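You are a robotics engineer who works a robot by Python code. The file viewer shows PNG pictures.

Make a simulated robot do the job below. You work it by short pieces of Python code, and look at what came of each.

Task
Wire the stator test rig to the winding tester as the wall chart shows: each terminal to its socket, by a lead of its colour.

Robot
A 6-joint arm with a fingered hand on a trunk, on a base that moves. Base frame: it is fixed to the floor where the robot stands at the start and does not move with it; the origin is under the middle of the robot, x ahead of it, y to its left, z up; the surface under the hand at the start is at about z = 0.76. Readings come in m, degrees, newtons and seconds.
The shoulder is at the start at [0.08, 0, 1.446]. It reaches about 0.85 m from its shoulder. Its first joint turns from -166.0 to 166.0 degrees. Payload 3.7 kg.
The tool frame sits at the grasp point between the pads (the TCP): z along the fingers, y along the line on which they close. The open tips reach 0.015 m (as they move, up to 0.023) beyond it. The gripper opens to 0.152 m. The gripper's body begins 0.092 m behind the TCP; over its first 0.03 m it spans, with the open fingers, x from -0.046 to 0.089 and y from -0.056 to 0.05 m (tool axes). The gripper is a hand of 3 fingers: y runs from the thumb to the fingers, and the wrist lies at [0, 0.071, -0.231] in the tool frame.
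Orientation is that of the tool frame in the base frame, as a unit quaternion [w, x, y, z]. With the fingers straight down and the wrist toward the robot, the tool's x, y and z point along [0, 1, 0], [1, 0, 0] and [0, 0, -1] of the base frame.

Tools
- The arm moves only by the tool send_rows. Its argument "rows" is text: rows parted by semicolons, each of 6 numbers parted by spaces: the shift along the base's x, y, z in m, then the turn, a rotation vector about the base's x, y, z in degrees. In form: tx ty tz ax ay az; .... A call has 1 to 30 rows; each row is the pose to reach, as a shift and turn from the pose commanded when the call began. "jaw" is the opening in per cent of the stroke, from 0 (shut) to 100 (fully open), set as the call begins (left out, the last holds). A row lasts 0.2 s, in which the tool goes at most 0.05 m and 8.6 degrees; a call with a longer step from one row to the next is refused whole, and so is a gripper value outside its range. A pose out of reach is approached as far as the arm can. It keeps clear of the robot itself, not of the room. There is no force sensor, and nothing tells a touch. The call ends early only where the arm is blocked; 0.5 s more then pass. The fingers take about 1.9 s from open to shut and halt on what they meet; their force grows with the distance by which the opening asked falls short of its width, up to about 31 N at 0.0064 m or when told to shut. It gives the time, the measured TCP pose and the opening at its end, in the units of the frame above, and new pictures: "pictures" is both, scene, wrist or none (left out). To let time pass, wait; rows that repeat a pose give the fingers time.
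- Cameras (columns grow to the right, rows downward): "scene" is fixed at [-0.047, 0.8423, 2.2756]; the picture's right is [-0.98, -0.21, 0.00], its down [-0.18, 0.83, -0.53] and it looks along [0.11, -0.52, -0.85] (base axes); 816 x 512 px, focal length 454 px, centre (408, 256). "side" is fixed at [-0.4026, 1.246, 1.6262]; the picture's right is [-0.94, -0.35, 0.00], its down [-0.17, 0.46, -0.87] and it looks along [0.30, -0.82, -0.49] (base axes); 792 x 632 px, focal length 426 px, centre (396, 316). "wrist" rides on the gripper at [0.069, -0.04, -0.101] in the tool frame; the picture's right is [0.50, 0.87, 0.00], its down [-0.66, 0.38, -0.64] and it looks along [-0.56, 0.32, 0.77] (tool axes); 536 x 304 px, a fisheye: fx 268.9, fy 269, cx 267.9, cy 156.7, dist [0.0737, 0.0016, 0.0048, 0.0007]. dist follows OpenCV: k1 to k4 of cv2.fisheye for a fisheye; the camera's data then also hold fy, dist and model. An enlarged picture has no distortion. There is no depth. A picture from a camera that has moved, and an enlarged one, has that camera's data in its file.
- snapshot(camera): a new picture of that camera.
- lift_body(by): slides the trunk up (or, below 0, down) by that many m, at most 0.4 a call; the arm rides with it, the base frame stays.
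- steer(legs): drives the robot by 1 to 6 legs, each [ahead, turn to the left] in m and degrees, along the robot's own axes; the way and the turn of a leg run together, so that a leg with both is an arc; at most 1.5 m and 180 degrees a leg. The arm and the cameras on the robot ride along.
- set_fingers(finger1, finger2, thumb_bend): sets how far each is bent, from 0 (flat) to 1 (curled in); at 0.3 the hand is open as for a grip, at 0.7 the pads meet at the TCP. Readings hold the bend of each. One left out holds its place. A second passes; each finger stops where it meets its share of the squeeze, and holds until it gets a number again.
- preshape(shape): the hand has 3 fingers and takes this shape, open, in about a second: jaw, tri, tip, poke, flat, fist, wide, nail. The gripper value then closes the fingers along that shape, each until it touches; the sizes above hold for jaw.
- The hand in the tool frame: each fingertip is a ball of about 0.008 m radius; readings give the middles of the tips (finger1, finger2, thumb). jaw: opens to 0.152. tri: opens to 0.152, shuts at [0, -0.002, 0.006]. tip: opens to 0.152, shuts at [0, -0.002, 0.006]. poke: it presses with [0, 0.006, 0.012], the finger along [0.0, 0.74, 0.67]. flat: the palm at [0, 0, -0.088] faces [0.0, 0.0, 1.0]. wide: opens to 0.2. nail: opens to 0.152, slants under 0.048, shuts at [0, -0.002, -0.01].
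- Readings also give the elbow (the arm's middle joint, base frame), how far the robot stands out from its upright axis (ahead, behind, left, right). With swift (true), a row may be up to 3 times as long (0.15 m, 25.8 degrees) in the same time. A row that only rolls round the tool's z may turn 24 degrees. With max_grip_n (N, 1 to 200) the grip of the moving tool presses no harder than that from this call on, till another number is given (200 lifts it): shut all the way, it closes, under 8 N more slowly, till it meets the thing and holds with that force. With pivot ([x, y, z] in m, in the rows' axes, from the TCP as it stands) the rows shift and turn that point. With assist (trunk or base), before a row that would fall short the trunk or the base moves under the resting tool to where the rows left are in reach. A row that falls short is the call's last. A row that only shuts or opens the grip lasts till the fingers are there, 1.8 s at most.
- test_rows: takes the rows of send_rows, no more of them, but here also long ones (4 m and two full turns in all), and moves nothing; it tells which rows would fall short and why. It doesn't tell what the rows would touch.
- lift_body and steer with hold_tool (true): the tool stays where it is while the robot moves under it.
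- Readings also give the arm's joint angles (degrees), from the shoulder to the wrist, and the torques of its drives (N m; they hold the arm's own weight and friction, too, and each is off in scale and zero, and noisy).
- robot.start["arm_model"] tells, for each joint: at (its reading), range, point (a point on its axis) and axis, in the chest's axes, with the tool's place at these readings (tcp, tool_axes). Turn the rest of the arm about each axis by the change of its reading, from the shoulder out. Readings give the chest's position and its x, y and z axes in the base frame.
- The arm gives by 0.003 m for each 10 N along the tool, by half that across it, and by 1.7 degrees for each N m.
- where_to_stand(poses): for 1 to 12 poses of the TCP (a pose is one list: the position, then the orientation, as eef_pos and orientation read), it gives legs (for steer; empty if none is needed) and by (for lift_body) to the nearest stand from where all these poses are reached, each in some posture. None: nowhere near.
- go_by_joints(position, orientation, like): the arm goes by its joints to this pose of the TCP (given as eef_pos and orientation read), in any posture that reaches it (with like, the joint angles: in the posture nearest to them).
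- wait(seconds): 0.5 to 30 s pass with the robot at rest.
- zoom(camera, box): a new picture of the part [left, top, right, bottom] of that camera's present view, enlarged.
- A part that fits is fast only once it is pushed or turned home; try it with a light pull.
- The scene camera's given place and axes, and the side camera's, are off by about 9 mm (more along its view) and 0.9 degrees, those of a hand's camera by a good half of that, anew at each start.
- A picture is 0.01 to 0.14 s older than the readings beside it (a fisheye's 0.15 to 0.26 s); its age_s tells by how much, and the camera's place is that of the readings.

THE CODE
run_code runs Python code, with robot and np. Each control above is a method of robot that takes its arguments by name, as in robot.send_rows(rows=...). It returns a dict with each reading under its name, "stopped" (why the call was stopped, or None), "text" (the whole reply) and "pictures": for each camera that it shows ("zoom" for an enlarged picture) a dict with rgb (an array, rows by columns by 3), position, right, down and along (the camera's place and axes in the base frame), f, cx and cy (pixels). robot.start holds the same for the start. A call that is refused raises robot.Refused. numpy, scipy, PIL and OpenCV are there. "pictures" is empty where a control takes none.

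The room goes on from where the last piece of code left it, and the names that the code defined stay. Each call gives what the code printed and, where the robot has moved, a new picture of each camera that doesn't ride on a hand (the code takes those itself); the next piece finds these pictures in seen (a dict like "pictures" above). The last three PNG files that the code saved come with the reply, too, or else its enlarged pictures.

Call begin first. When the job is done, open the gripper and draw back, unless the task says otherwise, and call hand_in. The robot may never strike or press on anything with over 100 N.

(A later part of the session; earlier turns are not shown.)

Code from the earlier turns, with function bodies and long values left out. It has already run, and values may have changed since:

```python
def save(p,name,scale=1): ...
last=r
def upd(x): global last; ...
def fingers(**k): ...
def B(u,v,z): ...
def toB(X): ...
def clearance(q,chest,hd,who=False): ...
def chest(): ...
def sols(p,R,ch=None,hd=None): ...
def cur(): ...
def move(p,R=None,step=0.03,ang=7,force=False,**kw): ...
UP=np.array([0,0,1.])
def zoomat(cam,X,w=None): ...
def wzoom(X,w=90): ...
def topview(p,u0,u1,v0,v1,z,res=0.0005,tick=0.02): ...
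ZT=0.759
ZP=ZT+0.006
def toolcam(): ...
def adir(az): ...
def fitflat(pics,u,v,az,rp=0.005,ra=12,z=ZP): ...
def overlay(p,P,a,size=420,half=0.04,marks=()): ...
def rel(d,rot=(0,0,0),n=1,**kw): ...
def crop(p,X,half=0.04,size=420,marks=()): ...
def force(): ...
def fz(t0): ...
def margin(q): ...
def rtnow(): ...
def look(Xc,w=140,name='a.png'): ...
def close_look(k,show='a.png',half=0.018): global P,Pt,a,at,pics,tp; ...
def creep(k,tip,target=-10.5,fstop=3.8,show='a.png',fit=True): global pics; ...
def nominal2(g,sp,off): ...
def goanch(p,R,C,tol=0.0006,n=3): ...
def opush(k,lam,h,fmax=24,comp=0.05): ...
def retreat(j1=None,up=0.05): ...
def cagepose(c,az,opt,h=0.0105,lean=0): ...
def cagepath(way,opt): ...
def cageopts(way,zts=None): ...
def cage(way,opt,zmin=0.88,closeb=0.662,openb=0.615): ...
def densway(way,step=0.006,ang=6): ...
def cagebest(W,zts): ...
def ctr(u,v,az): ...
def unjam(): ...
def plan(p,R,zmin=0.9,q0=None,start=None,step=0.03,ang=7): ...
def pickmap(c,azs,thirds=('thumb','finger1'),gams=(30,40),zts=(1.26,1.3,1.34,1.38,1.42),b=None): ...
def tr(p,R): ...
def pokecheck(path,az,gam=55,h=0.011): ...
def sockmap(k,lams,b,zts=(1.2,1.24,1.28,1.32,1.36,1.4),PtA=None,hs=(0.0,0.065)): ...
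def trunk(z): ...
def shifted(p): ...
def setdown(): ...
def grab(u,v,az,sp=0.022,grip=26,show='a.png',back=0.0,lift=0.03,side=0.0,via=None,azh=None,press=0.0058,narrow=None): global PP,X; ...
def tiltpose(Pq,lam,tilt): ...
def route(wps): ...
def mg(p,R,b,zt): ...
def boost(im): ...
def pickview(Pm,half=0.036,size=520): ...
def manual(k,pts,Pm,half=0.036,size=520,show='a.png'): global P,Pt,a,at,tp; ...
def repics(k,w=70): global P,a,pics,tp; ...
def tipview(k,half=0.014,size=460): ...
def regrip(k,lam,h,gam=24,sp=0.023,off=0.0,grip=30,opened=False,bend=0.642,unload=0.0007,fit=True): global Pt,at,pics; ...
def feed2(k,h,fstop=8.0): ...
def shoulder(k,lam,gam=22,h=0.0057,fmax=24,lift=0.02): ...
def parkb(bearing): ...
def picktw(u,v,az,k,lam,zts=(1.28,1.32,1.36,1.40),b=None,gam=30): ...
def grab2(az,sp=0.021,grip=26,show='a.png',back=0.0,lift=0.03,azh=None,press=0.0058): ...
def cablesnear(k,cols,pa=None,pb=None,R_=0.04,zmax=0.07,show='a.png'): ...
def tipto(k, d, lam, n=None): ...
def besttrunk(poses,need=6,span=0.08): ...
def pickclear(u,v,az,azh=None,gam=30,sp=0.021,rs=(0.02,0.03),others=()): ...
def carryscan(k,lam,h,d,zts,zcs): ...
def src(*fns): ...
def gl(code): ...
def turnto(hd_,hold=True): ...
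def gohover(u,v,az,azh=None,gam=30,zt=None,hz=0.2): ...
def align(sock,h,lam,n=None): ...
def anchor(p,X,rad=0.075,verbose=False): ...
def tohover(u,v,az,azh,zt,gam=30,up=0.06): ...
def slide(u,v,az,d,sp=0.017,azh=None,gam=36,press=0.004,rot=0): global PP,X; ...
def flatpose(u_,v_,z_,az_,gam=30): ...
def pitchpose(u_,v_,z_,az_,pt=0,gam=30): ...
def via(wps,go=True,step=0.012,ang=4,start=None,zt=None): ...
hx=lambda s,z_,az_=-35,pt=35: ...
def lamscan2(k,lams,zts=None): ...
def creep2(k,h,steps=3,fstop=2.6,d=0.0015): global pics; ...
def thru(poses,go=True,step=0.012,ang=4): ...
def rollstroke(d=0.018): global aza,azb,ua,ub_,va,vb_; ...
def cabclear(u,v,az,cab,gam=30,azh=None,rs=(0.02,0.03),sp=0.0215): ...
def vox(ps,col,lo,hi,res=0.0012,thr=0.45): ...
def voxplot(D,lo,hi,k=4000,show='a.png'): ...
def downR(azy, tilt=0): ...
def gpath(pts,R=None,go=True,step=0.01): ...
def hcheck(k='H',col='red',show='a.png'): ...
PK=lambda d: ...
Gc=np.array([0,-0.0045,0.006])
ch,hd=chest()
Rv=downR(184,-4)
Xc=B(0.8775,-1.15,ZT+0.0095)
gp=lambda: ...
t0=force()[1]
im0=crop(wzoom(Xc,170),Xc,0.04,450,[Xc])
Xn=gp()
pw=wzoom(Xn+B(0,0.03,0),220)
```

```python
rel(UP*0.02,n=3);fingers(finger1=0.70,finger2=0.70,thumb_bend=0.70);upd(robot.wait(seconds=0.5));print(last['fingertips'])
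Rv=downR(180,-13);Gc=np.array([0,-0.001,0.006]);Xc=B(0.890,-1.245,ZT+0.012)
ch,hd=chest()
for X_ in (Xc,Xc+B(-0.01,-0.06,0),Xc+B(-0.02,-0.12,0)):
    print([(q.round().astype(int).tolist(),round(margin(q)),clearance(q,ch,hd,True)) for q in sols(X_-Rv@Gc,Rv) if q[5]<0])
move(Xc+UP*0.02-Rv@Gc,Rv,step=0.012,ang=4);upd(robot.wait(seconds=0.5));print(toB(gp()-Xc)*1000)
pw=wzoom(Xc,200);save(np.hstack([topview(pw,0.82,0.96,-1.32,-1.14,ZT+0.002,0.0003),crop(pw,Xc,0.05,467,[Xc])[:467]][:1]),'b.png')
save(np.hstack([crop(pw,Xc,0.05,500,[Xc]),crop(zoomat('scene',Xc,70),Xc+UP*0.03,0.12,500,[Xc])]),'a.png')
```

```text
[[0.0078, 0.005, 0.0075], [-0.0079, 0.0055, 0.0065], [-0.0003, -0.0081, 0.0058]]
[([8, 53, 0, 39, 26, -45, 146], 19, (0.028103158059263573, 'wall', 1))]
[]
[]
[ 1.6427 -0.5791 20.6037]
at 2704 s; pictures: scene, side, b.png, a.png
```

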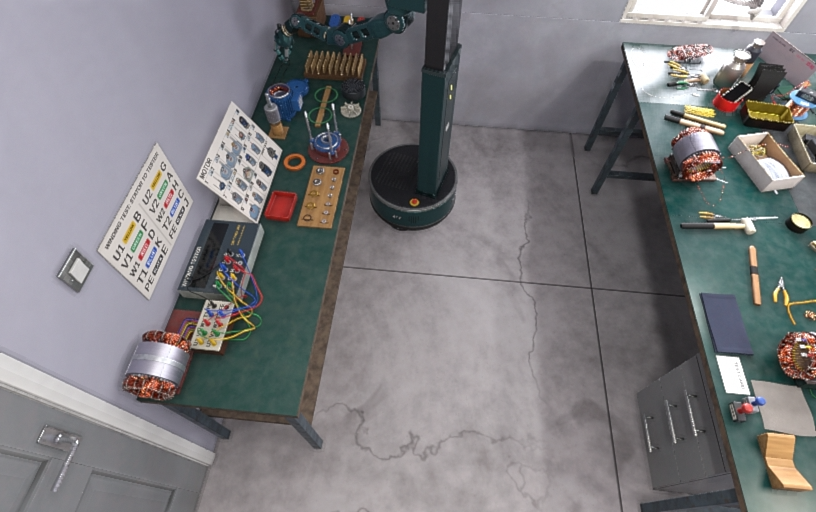

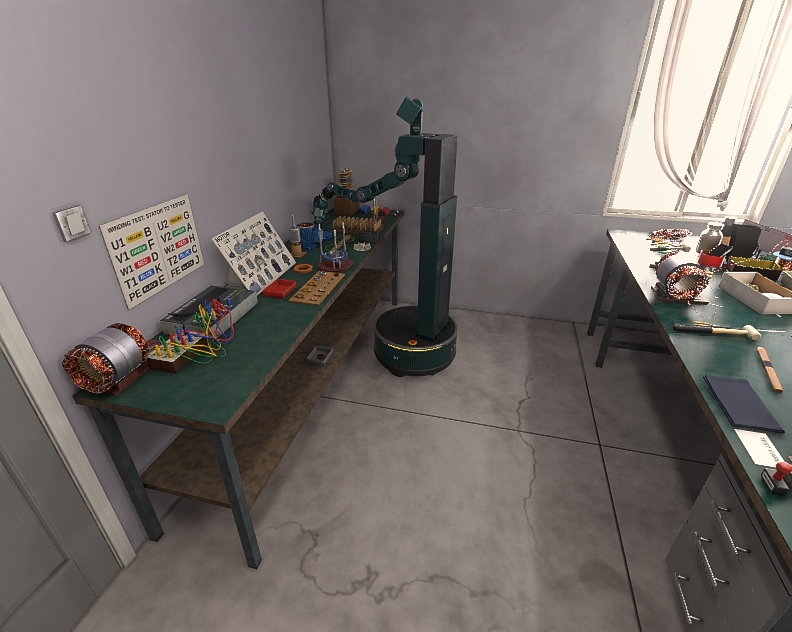

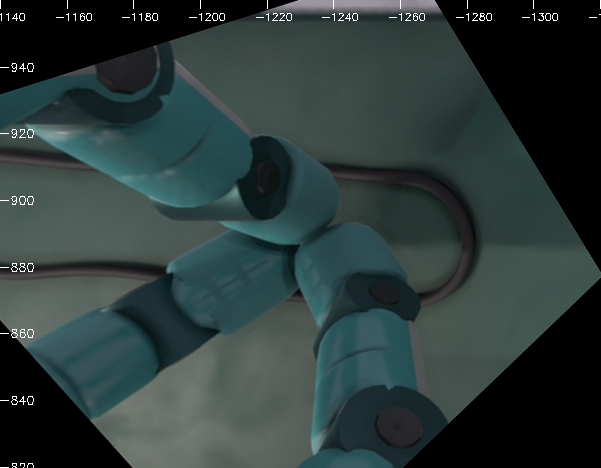

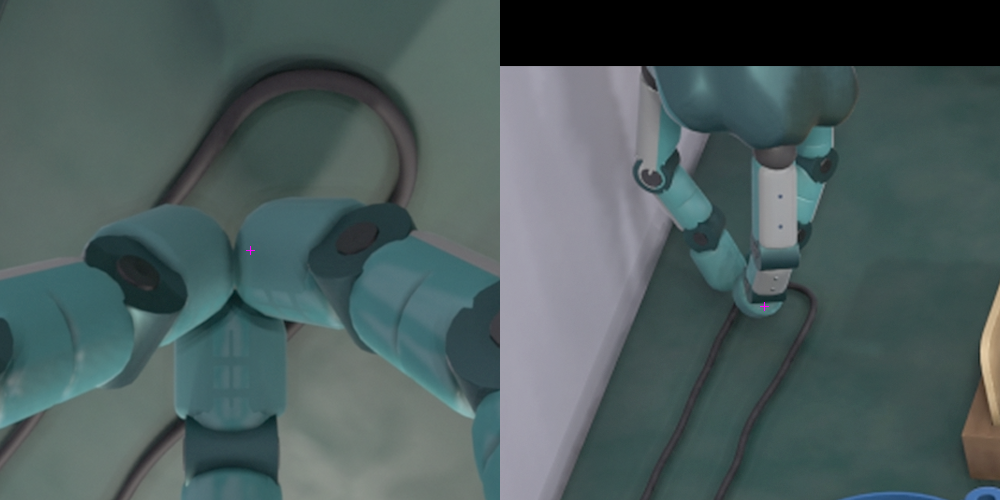

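```python
for azy in (160,170,180):
 for tilt in (-16,-20,-24):
  R=downR(azy,tilt)
  for zt in (1.13,1.16):
    print(azy,tilt,zt,[[(round(margin(q)),round(clearance(q,np.r_[ch[:2],zt],hd,True)[0],3),clearance(q,np.r_[ch[:2],zt],hd,True)[1:]) for q in sols(X_-R@Gc,R,np.r_[ch[:2],zt],hd) if q[5]<0] for X_ in (B(0.888,-1.255,0.771),B(0.88,-1.30,0.771),B(0.868,-1.345,0.771))])
```

```text
160 -16 1.13 [[], [], [(4, 0.033, ('rack', 0))]]
160 -16 1.16 [[], [], [(6, 0.033, ('rack', 0))]]
160 -20 1.13 [[], [], [(5, 0.025, ('rack', 0))]]
160 -20 1.16 [[], [], [(7, 0.025, ('rack', 0))]]
160 -24 1.13 [[], [], [(6, 0.017, ('rack', 0))]]
160 -24 1.16 [[], [], [(8, 0.017, ('rack', 0))]]
170 -16 1.13 [[(7, 0.042, ('rack', 0))], [(13, 0.036, ('rack', 0))], [(21, 0.034, ('rack', 0))]]
170 -16 1.16 [[(9, 0.042, ('rack', 0))], [(16, 0.036, ('rack', 0))], [(18, 0.034, ('rack', 0))]]
170 -20 1.13 [[(8, 0.032, ('rack', 9))], [(14, 0.028, ('rack', 0))], [(22, 0.026, ('rack', 0))]]
170 -20 1.16 [[(10, 0.034, ('rack', 0))], [(17, 0.028, ('rack', 0))], [(25, 0.026, ('rack', 0))]]
170 -24 1.13 [[(9, 0.018, ('rack', 9))], [(16, 0.02, ('rack', 0))], [(23, 0.019, ('rack', 0))]]
170 -24 1.16 [[(11, 0.026, ('rack', 0))], [(19, 0.02, ('rack', 0))], [(28, 0.019, ('rack', 0))]]
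180 -16 1.13 [[(22, 0.037, ('wall', 1))], [(26, 0.035, ('rack', 0))], [(16, 0.036, ('rack', 0))]]
180 -16 1.16 [[(25, 0.037, ('wall', 1))], [(20, 0.035, ('rack', 0))], [(5, 0.036, ('rack', 0))]]
180 -20 1.13 [[(23, 0.034, ('rack', 0))], [(30, 0.027, ('rack', 0))], [(23, 0.029, ('rack', 0))]]
180 -20 1.16 [[(26, 0.034, ('rack', 0))], [(26, 0.027, ('rack', 0))], [(15, 0.029, ('rack', 0))]]
180 -24 1.13 [[(25, 0.025, ('rack', 9))], [(32, 0.02, ('rack', 0))], [(28, 0.023, ('rack', 0))]]
180 -24 1.16 [[(29, 0.026, ('rack', 0))], [(31, 0.02, ('rack', 0))], [(22, 0.023, ('rack', 0))]]
at 2704 s; pictures: none, as the robot has not moved
```

```python
Rv=downR(175,-18);Xc=B(0.890,-1.25,ZT+0.013)
move(Xc+UP*0.052-Rv@Gc,Rv,step=0.012,ang=4);upd(robot.lift_body(by=-0.031));upd(robot.wait(seconds=0.5));print(toB(gp()-Xc)*1000,chest()[0][2])
rel(Xc+UP*0.007-gp(),n=3);upd(robot.wait(seconds=0.5));t0=force()[1];print(toB(gp()-Xc)*1000)
for i in range(7):
    e=Xc-gp();rel([e[0]*0.5,e[1]*0.5,-0.002]);upd(robot.wait(seconds=0.5));F=fz(t0);print((toB(gp()-Xc)*1000).round(1),round(F,1))
    if F>3: break
z0=gp()[2]
for i in range(3):
    rel(B(-0.004,-0.032,0.0003),n=6);upd(robot.wait(seconds=0.5));print((toB(gp()-Xc)*1000).round(1),round(fz(t0),1))
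Xn=gp();save(np.hstack([crop(wzoom(Xn,200),Xn,0.05,500,[Xn]),crop(zoomat('scene',Xc,70),Xc+UP*0.0,0.16,500,[Xc])]),'a.png')
```

```text
[ 1.3649  0.102  20.4945] 1.155
[-0.581   0.7367  6.6241]
[-0.9  0.6  4.9] 0.0
[-0.1  0.5  3.2] 0.1
[0.1 0.2 1.5] 0.3
[-1.  -0.1 -0.5] 2.4
[ 0.  -0.5 -0.4] 3.4
[ -2.9 -32.4  -0.2] 3.2
[ -7.8 -64.9  -0.5] 2.1
[-11.7 -95.2   0.2] 1.4
at 2720 s; pictures: scene, side, a.png
```

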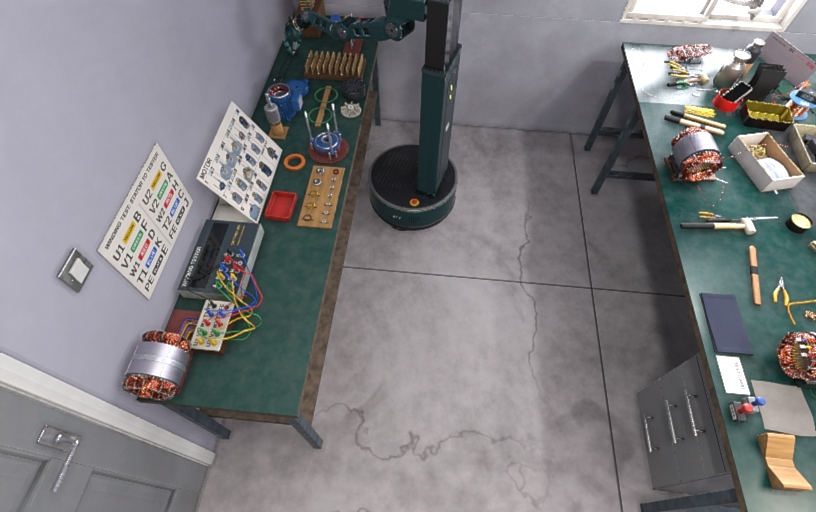

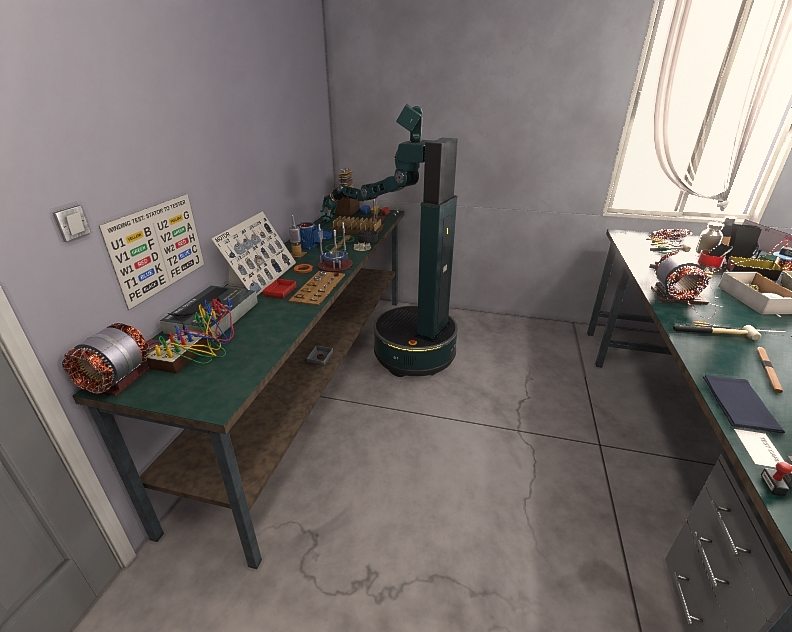

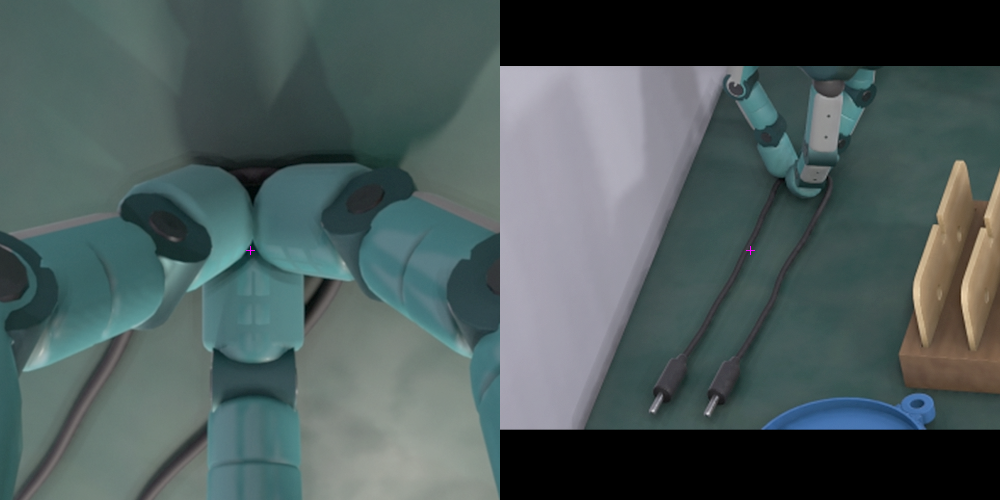

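```python
rel(B(0,0.008,0.002),n=2);rel(UP*0.035,n=4);upd(robot.lift_body(by=0.025));upd(robot.wait(seconds=0.5))
fingers(finger1=0.60,finger2=0.60,thumb_bend=0.60)
Rv=downR(186,-8);Gp=np.array([0,-0.007,0.006])
move(B(0.865,-1.165,0.825)-Rv@Gp,Rv,step=0.015,ang=4);upd(robot.wait(seconds=0.5));print(last['joint angles'],chest()[0][2])
pw=wzoom(B(0.89,-1.13,0.765),200);save(topview(pw,0.82,0.96,-1.22,-1.05,ZP,0.00025),'b.png')
```

```text
[1.2, 47.1, 0.0, 68.5, 17.9, -70.7, 158.3] 1.1746
at 2729 s; pictures: scene, side, b.png
```

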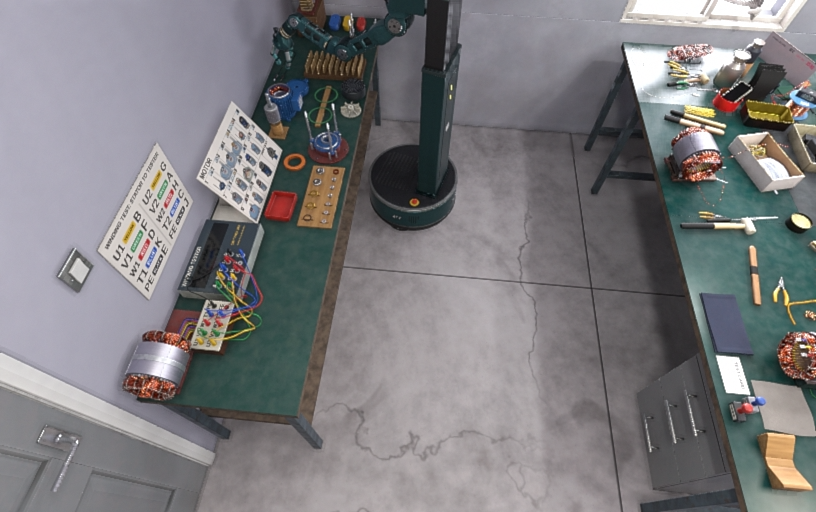

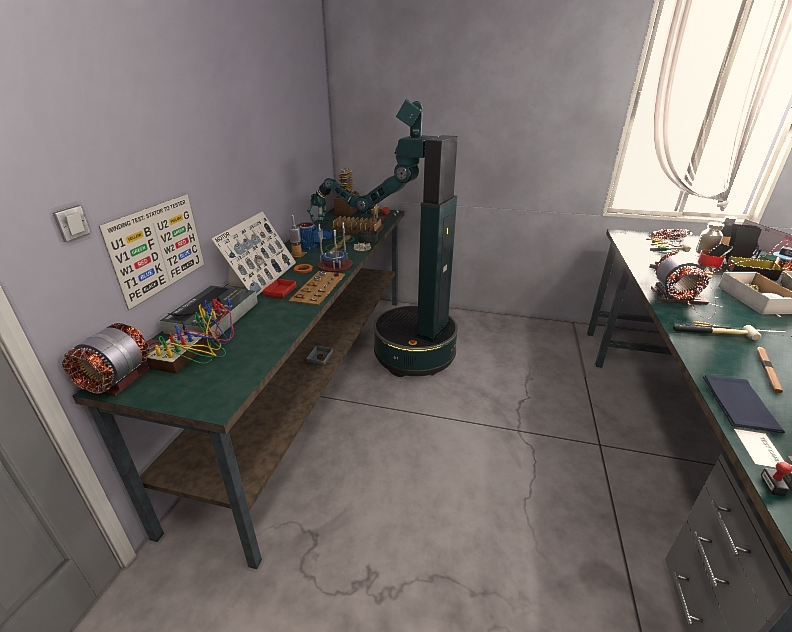

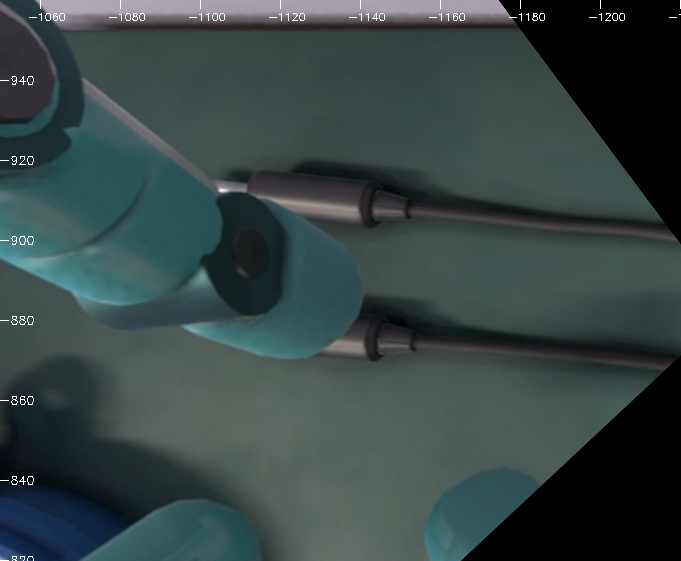

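```python
fingers(finger1=0.68,finger2=0.68,thumb_bend=0.617);print(last['fingertips'])
Rv=downR(183,-2);Gc=np.array([0,-0.0105,0.0065]);Xc=B(0.8765,-1.129,ZT+0.010)
ch,hd=chest()
for dz in (0,0.025,0.05): print([(q.round().astype(int).tolist(),round(margin(q)),clearance(q,ch,hd,True)) for q in sols(Xc+UP*dz-Rv@Gc,Rv) if q[5]<0])
move(Xc+UP*0.02-Rv@Gc,Rv,step=0.012,ang=4);upd(robot.wait(seconds=0.5));print(toB(gp()-Xc)*1000)
Xp=Xc-UP*0.004
save(np.hstack([crop(wzoom(Xp,170),Xp,0.04,500,[Xp]),crop(zoomat('scene',Xc,70),Xc+UP*0.03,0.1,500,[Xp])]),'a.png')
```

```text
[[0.0123, 0.0066, 0.0068], [-0.012, 0.0063, 0.0069], [0.0004, -0.025, 0.0054]]
[([-4, 49, 0, 53, 11, -62, 164], 8, (0.02411656195661351, 'wall', 1))]
[([-4, 50, 0, 57, 11, -67, 165], 7, (0.024112998818561344, 'wall', 1))]
[([-4, 51, 0, 60, 10, -71, 166], 6, (0.024110654558922712, 'wall', 1))]
[ 0.0701  0.0626 19.8946]
at 2732 s; pictures: scene, side, a.png
```

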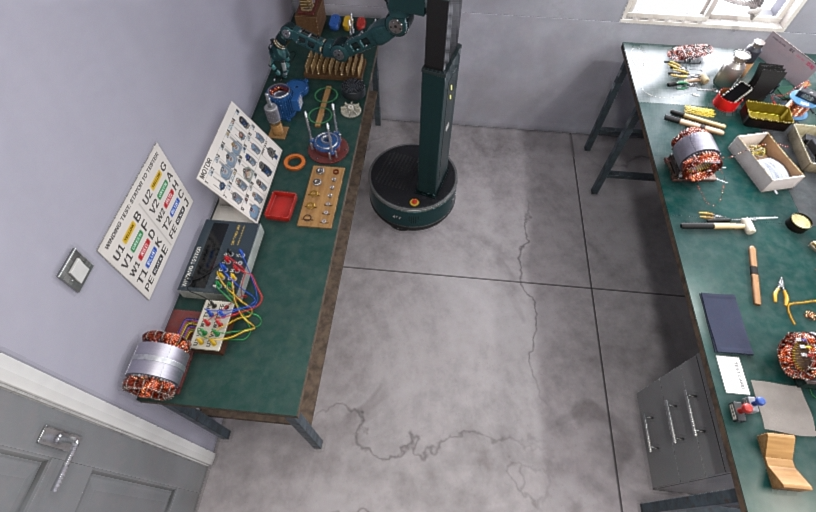

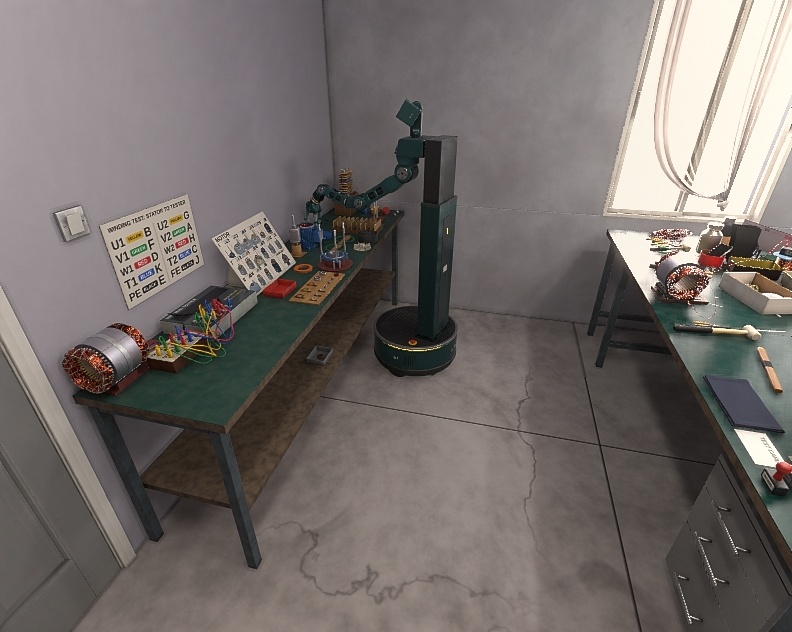

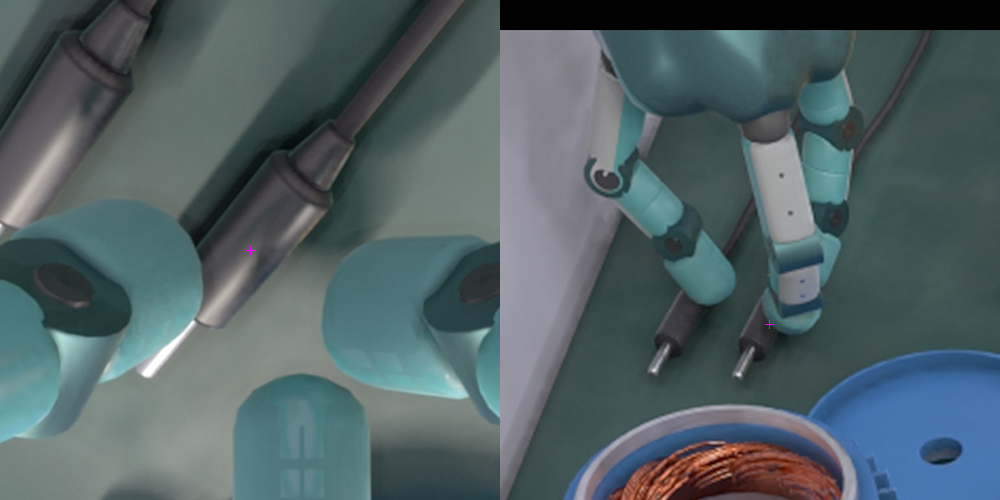

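```python
rel(Xc+UP*0.007-gp(),n=3);upd(robot.wait(seconds=0.5));t0=force()[1];print(toB(gp()-Xc)*1000)
for i in range(7):
    e=Xc-gp();rel([e[0]*0.5,e[1]*0.5,-0.002]);upd(robot.wait(seconds=0.5));F=fz(t0);print((toB(gp()-Xc)*1000).round(1),round(F,1))
    if F>4: break
im0=crop(wzoom(Xp,170),Xp,0.04,420,[Xp])
rel([0,0,0],max_grip_n=20)
fingers(thumb_bend=0.72);upd(robot.wait(seconds=0.5));print(last['bend'],last['fingertips'],fz(t0))
im1=crop(wzoom(Xp,170),Xp,0.04,420,[Xp])
rel(UP*0.022,n=5);upd(robot.wait(seconds=0.5));print(last['bend'],last['fingertips'])
Xn=gp()
save(np.hstack([im0,im1,crop(wzoom(Xn,170),Xn,0.04,420),crop(zoomat('scene',Xc,70),Xc+UP*0.02,0.06,420)]),'a.png')
```

```text
[ 0.1546 -1.0598  6.6738]
[-0.6 -0.5  5.5] -0.0
[ 0.2 -0.3  2.8] 0.7
[0.9 0.3 0.2] 0.7
[-0.5 -0.8  0.9] 4.6
[0.67, 0.67, 0.68] [[0.0121, 0.0081, 0.0068], [-0.0123, 0.0069, 0.0083], [-0.0004, -0.0129, 0.0063]] 8.250465651092213
[0.69, 0.67, 0.72] [[0.0074, 0.0049, 0.0066], [-0.01, 0.0061, 0.0079], [0.0003, -0.0029, 0.0026]]
at 2742 s; pictures: scene, side, a.png
```

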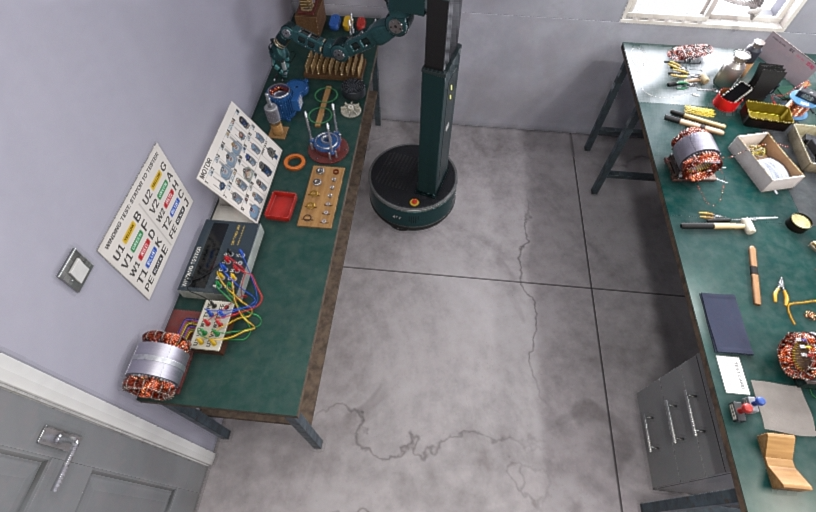

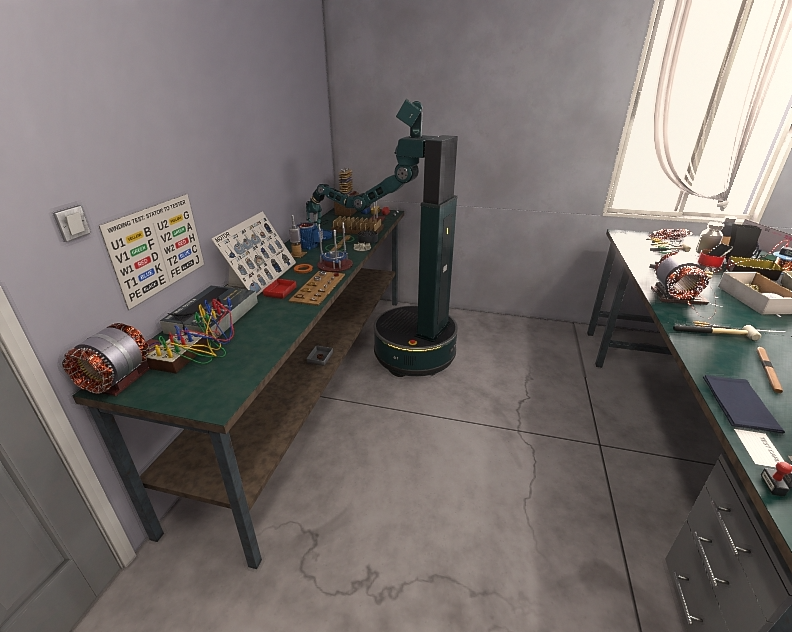

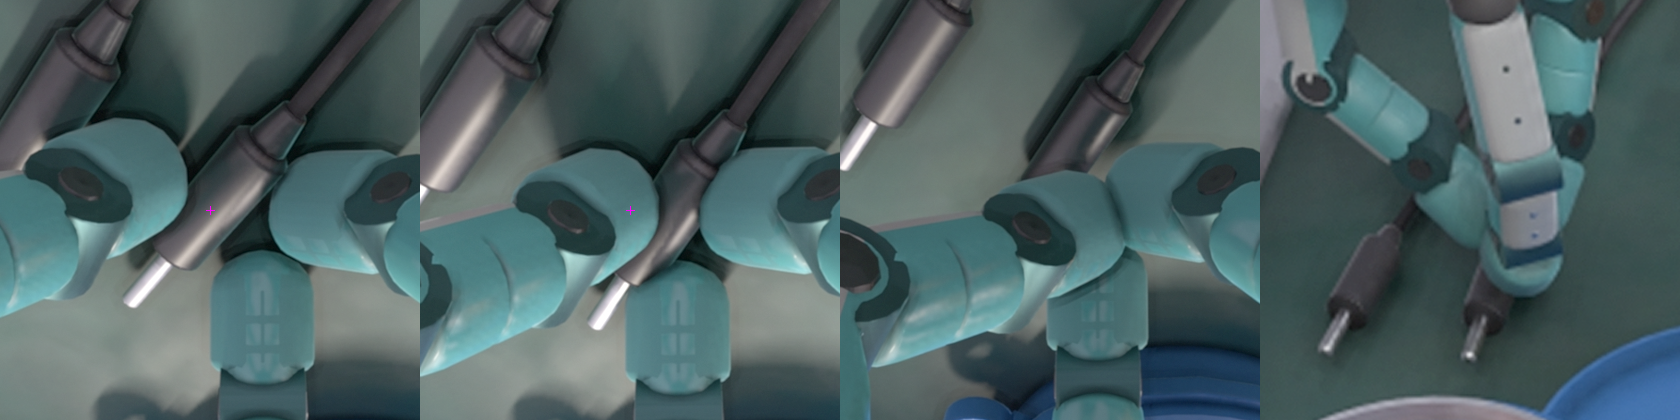

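```python
fingers(finger1=0.66,finger2=0.66,thumb_bend=0.66)
upd(robot.lift_body(by=0.04));move(B(0.81,-1.14,0.89),downR(190,-5),step=0.02,ang=4);upd(robot.wait(seconds=0.5))
upd(robot.preshape(shape='nail'));print(last['fingertips'])
for j in (25,18,14,8,4,0):
    rel([0,0,0],jaw=j,max_grip_n=5);upd(robot.wait(seconds=0.7));print(j,last['gripper_width'],last['bend'],last['fingertips'])
rel([0,0,0],jaw=15);upd(robot.wait(seconds=0.7));print(last['gripper_width'],last['fingertips'])
Xn=cur()[0]
save(np.hstack([crop(wzoom(Xn,200),Xn,0.05,500),crop(zoomat('side',Xn,60),Xn+UP*0.02,0.08,500)]),'a.png')
```

```text
[[0.0701, 0.0413, 0.0067], [-0.0686, 0.0399, 0.0077], [-0.0002, -0.0801, 0.0084]]
25 0.0383 [0.65, 0.65, 0.52] [[0.0238, 0.0135, -0.0099], [-0.0244, 0.0144, -0.0104], [-0.0001, -0.0274, -0.0099]]
18 0.027 [0.69, 0.69, 0.55] [[0.0191, 0.0108, -0.0096], [-0.0182, 0.0112, -0.0103], [-0.0002, -0.022, -0.0104]]
14 0.0208 [0.7, 0.71, 0.57] [[0.0172, 0.0093, -0.0095], [-0.0161, 0.01, -0.0094], [-0.0004, -0.0182, -0.0103]]
8 0.0116 [0.72, 0.72, 0.59] [[0.0116, 0.007, -0.0101], [-0.0127, 0.0075, -0.0091], [0.0004, -0.0145, -0.01]]
4 0.0065 [0.74, 0.74, 0.61] [[0.0102, 0.0056, -0.011], [-0.0101, 0.0055, -0.0098], [-0.0002, -0.011, -0.01]]
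0 0.0 [0.75, 0.75, 0.89] [[0.0078, 0.0045, -0.0088], [-0.0064, 0.0042, -0.0086], [-0.0003, -0.007, -0.0101]]
0.0214 [[0.0166, 0.0103, -0.0103], [-0.0165, 0.0097, -0.01], [0.0007, -0.0198, -0.0098]]
at 2760 s; pictures: scene, side, a.png
```

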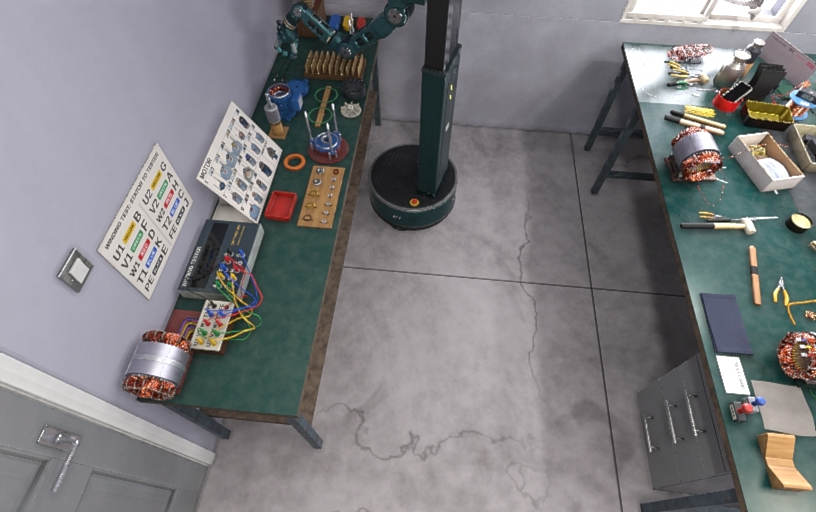

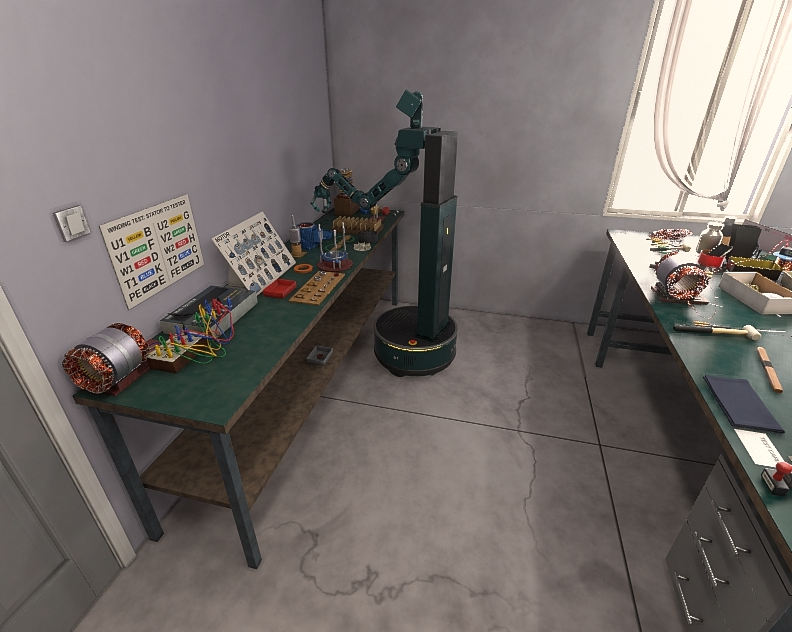

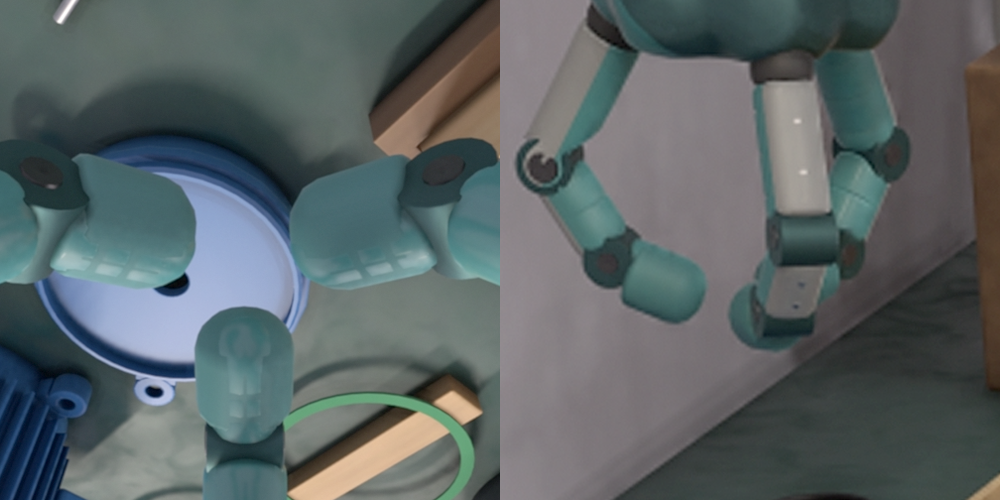

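```python
rel([0,0,0],jaw=20);upd(robot.wait(seconds=0.7));print(last['fingertips'])
Rv=downR(185,-2);Gc=np.array([0,-0.0057,-0.010]);Xc=B(0.871,-1.130,ZT+0.010)
ch,hd=chest()
for dz in (0,0.025,0.05): print([(q.round().astype(int).tolist(),round(margin(q)),clearance(q,np.r_[ch[:2],1.175],hd,True)) for q in sols(Xc+UP*dz-Rv@Gc,Rv,np.r_[ch[:2],1.175],hd) if q[5]<0])
dz=ch[2]-1.175
move(Xc+UP*(0.025+dz)-Rv@Gc,Rv,step=0.015,ang=4);upd(robot.lift_body(by=-float(dz)));upd(robot.wait(seconds=0.5));print(toB(gp()-Xc)*1000)
Xp=Xc-UP*0.004;pw=wzoom(Xp,170)
r_=fitflat([pw],0.871,-1.115,90,0.005,15);print(r_)
save(np.hstack([overlay(pw,B(r_[0],r_[1],ZP),adir(r_[2]),500,0.05),crop(zoomat('scene',Xc,70),Xc+UP*0.03,0.1,500,[Xp])]),'a.png')
```

```text
[[0.02, 0.012, -0.0107], [-0.0211, 0.0121, -0.0103], [0.0004, -0.0238, -0.0095]]
[([-4, 49, 0, 50, 13, -59, 160], 12, (0.021726153074898686, 'wall', 1))]
[([-4, 50, 0, 54, 13, -64, 162], 10, (0.021721447972571712, 'wall', 1))]
[([-4, 51, 0, 58, 12, -68, 163], 9, (0.021718209163536856, 'wall', 1))]
[ 0.7014  1.5196 25.5212]
(np.float64(0.8727167696461097), np.float64(-1.1174350368293804), np.float64(90.75397912197359), np.float64(0.5012126574922683))
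at 2765 s; pictures: scene, side, a.png
```

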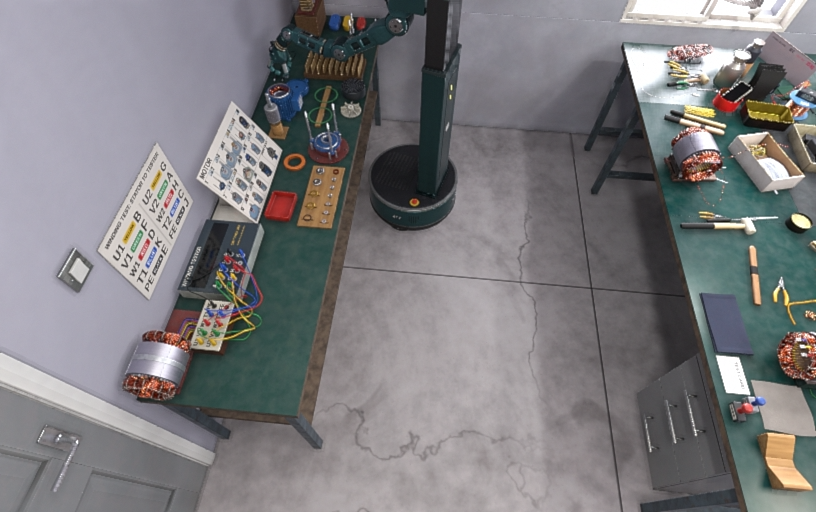

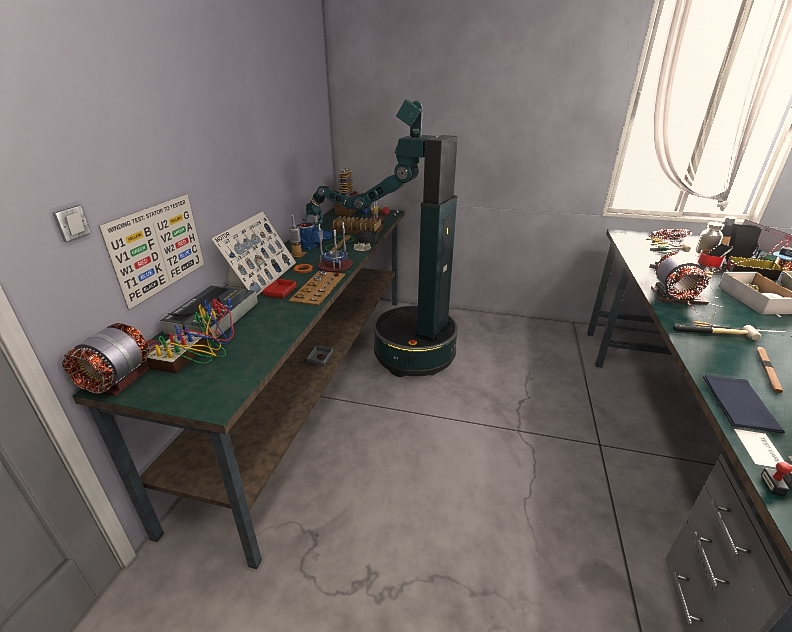

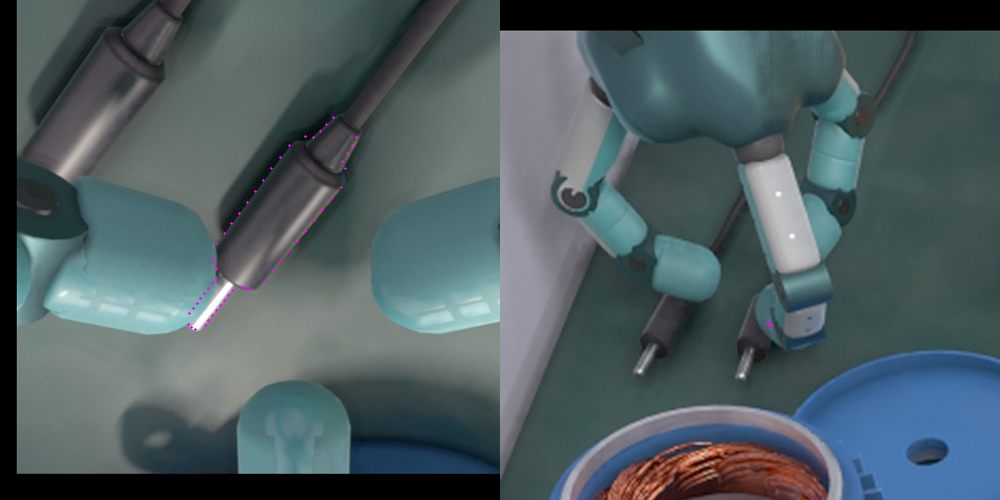

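```python
Gc=np.array([0,-0.007,-0.010]);Xc=B(0.8729,-1.1330,ZT+0.010);Xp=Xc-UP*0.004
rel(Xc+UP*0.008-gp(),n=3);upd(robot.wait(seconds=0.5));t0=force()[1];print(toB(gp()-Xc)*1000)
for i in range(8):
    e=Xc-gp();rel([e[0]*0.4,e[1]*0.4,-0.002]);upd(robot.wait(seconds=0.5));F=fz(t0);print((toB(gp()-Xc)*1000).round(1),round(F,1))
    if F>3: break
im0=crop(wzoom(Xp,170),Xp,0.04,420,[Xp])
rel([0,0,0],jaw=0,max_grip_n=5);upd(robot.wait(seconds=1.0));print(last['gripper_width'],last['bend'],last['fingertips'],fz(t0))
im1=crop(wzoom(Xp,170),Xp,0.04,420,[Xp])
rel(UP*0.024,n=3);upd(robot.wait(seconds=1));print(last['gripper_width'],last['bend'],last['fingertips'])
Xn=gp()
save(np.hstack([im0,im1,crop(wzoom(Xn,170),Xn,0.04,420),crop(zoomat('scene',Xc,70),Xc+UP*0.02,0.06,420)]),'a.png')
```

```text
[-0.6138 -0.1117  6.7603]
[-1.4  0.8  4.5] -0.3
[-0.4 -0.4  4.2] 0.2
[1.3 0.3 3.1] 4.2
0.0143 [0.72, 0.73, 0.58] [[0.0131, 0.0069, -0.0101], [-0.0115, 0.0075, -0.0104], [-0.0003, -0.0166, -0.0094]] 3.6961882539813313
0.0143 [0.72, 0.72, 0.58] [[0.0131, 0.0069, -0.0101], [-0.0115, 0.0075, -0.0104], [-0.0002, -0.0159, -0.0098]]
at 2774 s; pictures: scene, side, a.png
```

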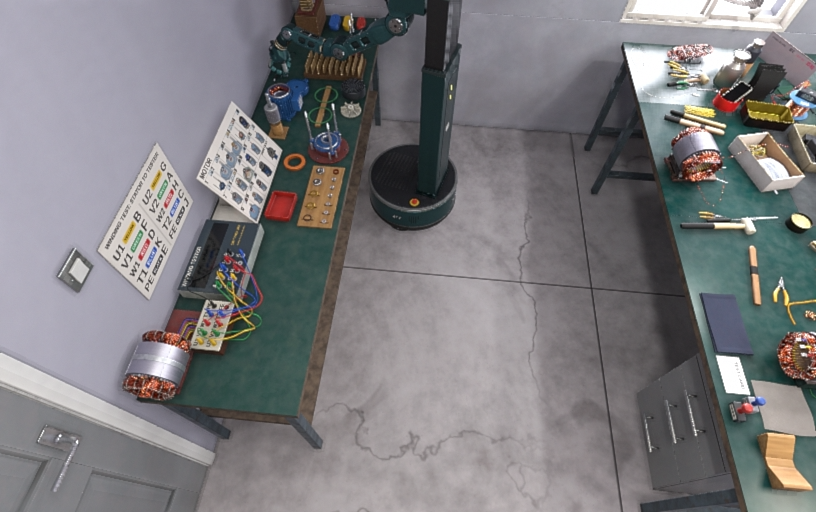

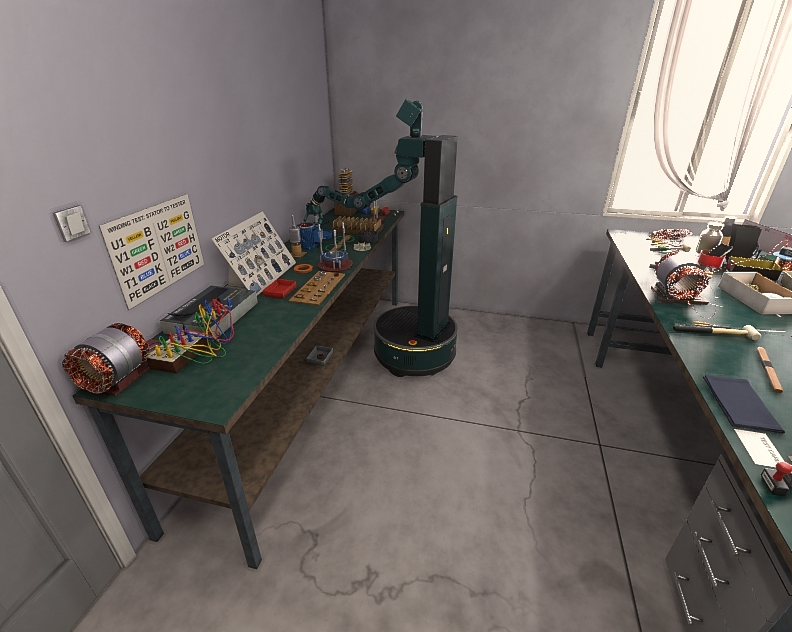

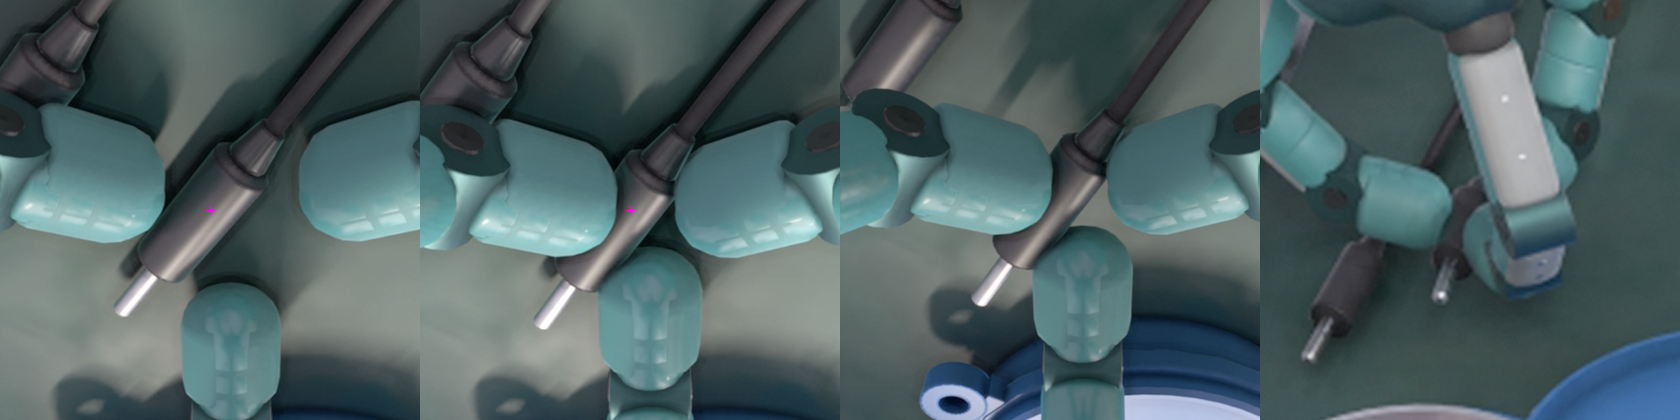

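```python
def ingrip():
    p_,R_=toolcam();X_=p_+R_@np.array([0,-0.005,-0.005]);return crop(wzoom(X_,170),X_,0.04,420)
i0=ingrip()
move(cur()[0]+B(-0.015,-0.04,0.04),step=0.01);upd(robot.lift_body(by=0.11));upd(robot.wait(seconds=0.5));print(last['gripper_width'],toB(cur()[0]))
i1=ingrip();upd(robot.wait(seconds=15));print(last['gripper_width'],last['fingertips']);i2=ingrip()
save(np.hstack([i0,i1,i2,crop(zoomat('side',B(0.87,-1.2,0.86),70),B(0.87,-1.2,0.86),0.18,420)]),'a.png')
```

```text
0.0149 [ 0.8513 -1.1749  0.9337]
0.0104 [[0.0084, 0.0049, -0.0116], [-0.0105, 0.0066, -0.0098], [-0.0004, -0.014, -0.0104]]
at 2794 s; pictures: scene, side, a.png
```

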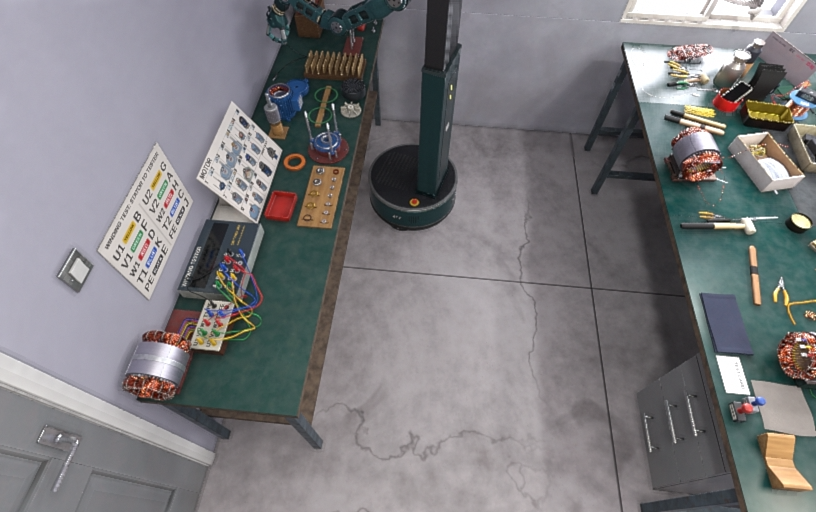

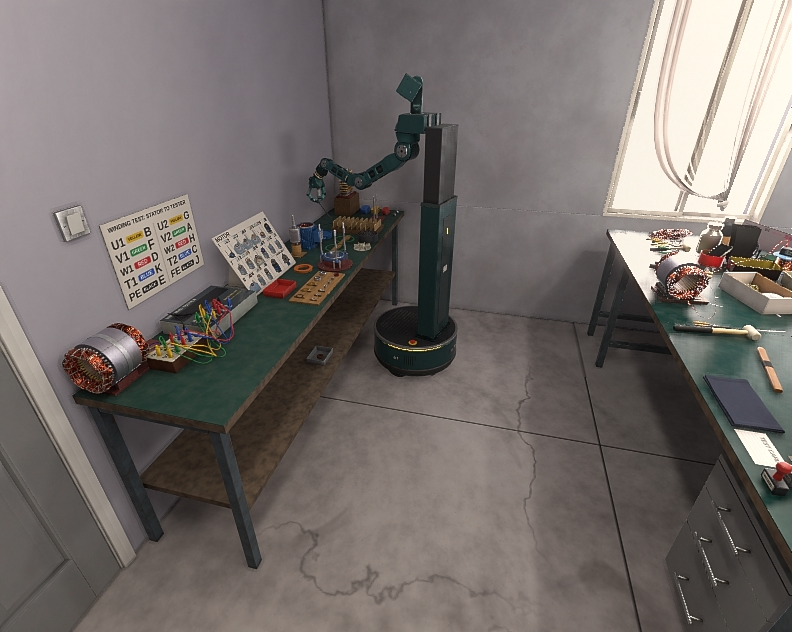

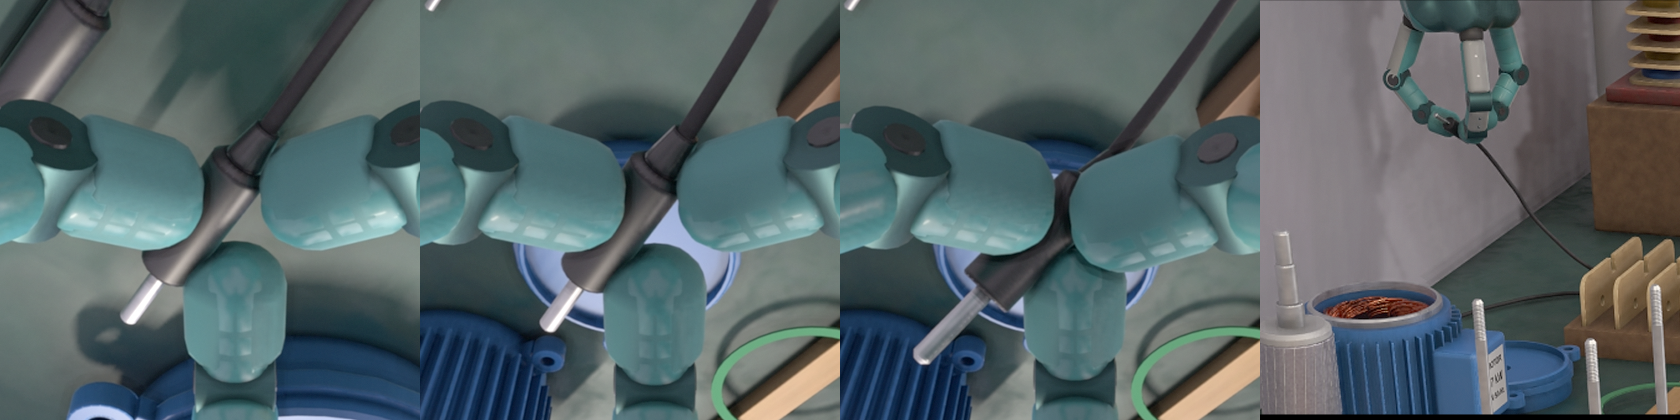

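```python
Rv=downR(205,-3);pv=B(0.780,-1.047,0.796)
ch,hd=chest();zt=1.225;dz=ch[2]-zt
print([(q.round().astype(int).tolist(),round(margin(q)),clearance(q,np.r_[ch[:2],zt],hd,True)) for q in sols(pv,Rv,np.r_[ch[:2],zt],hd) if q[5]<0])
upd(robot.lift_body(by=-float(dz)))
move(B(0.82,-1.10,0.85),downR(198,-3),step=0.025,ang=5);move(pv+UP*0.025,Rv,step=0.02,ang=5);upd(robot.wait(seconds=0.5));print(last['gripper_width'],toB(cur()[0]))
Xn=cur()[0]
save(np.hstack([ingrip(),crop(zoomat('side',Xn,60),Xn,0.10,420),crop(zoomat('scene',Xn,60),Xn,0.10,420)]),'a.png')
```

```text
[([-8, 30, 0, 84, 22, -77, 150], 22, (0.05869506950185783, 'housing', 0))]
0.01 [ 0.7807 -1.0484  0.8212]
at 2798 s; pictures: scene, side, a.png
```

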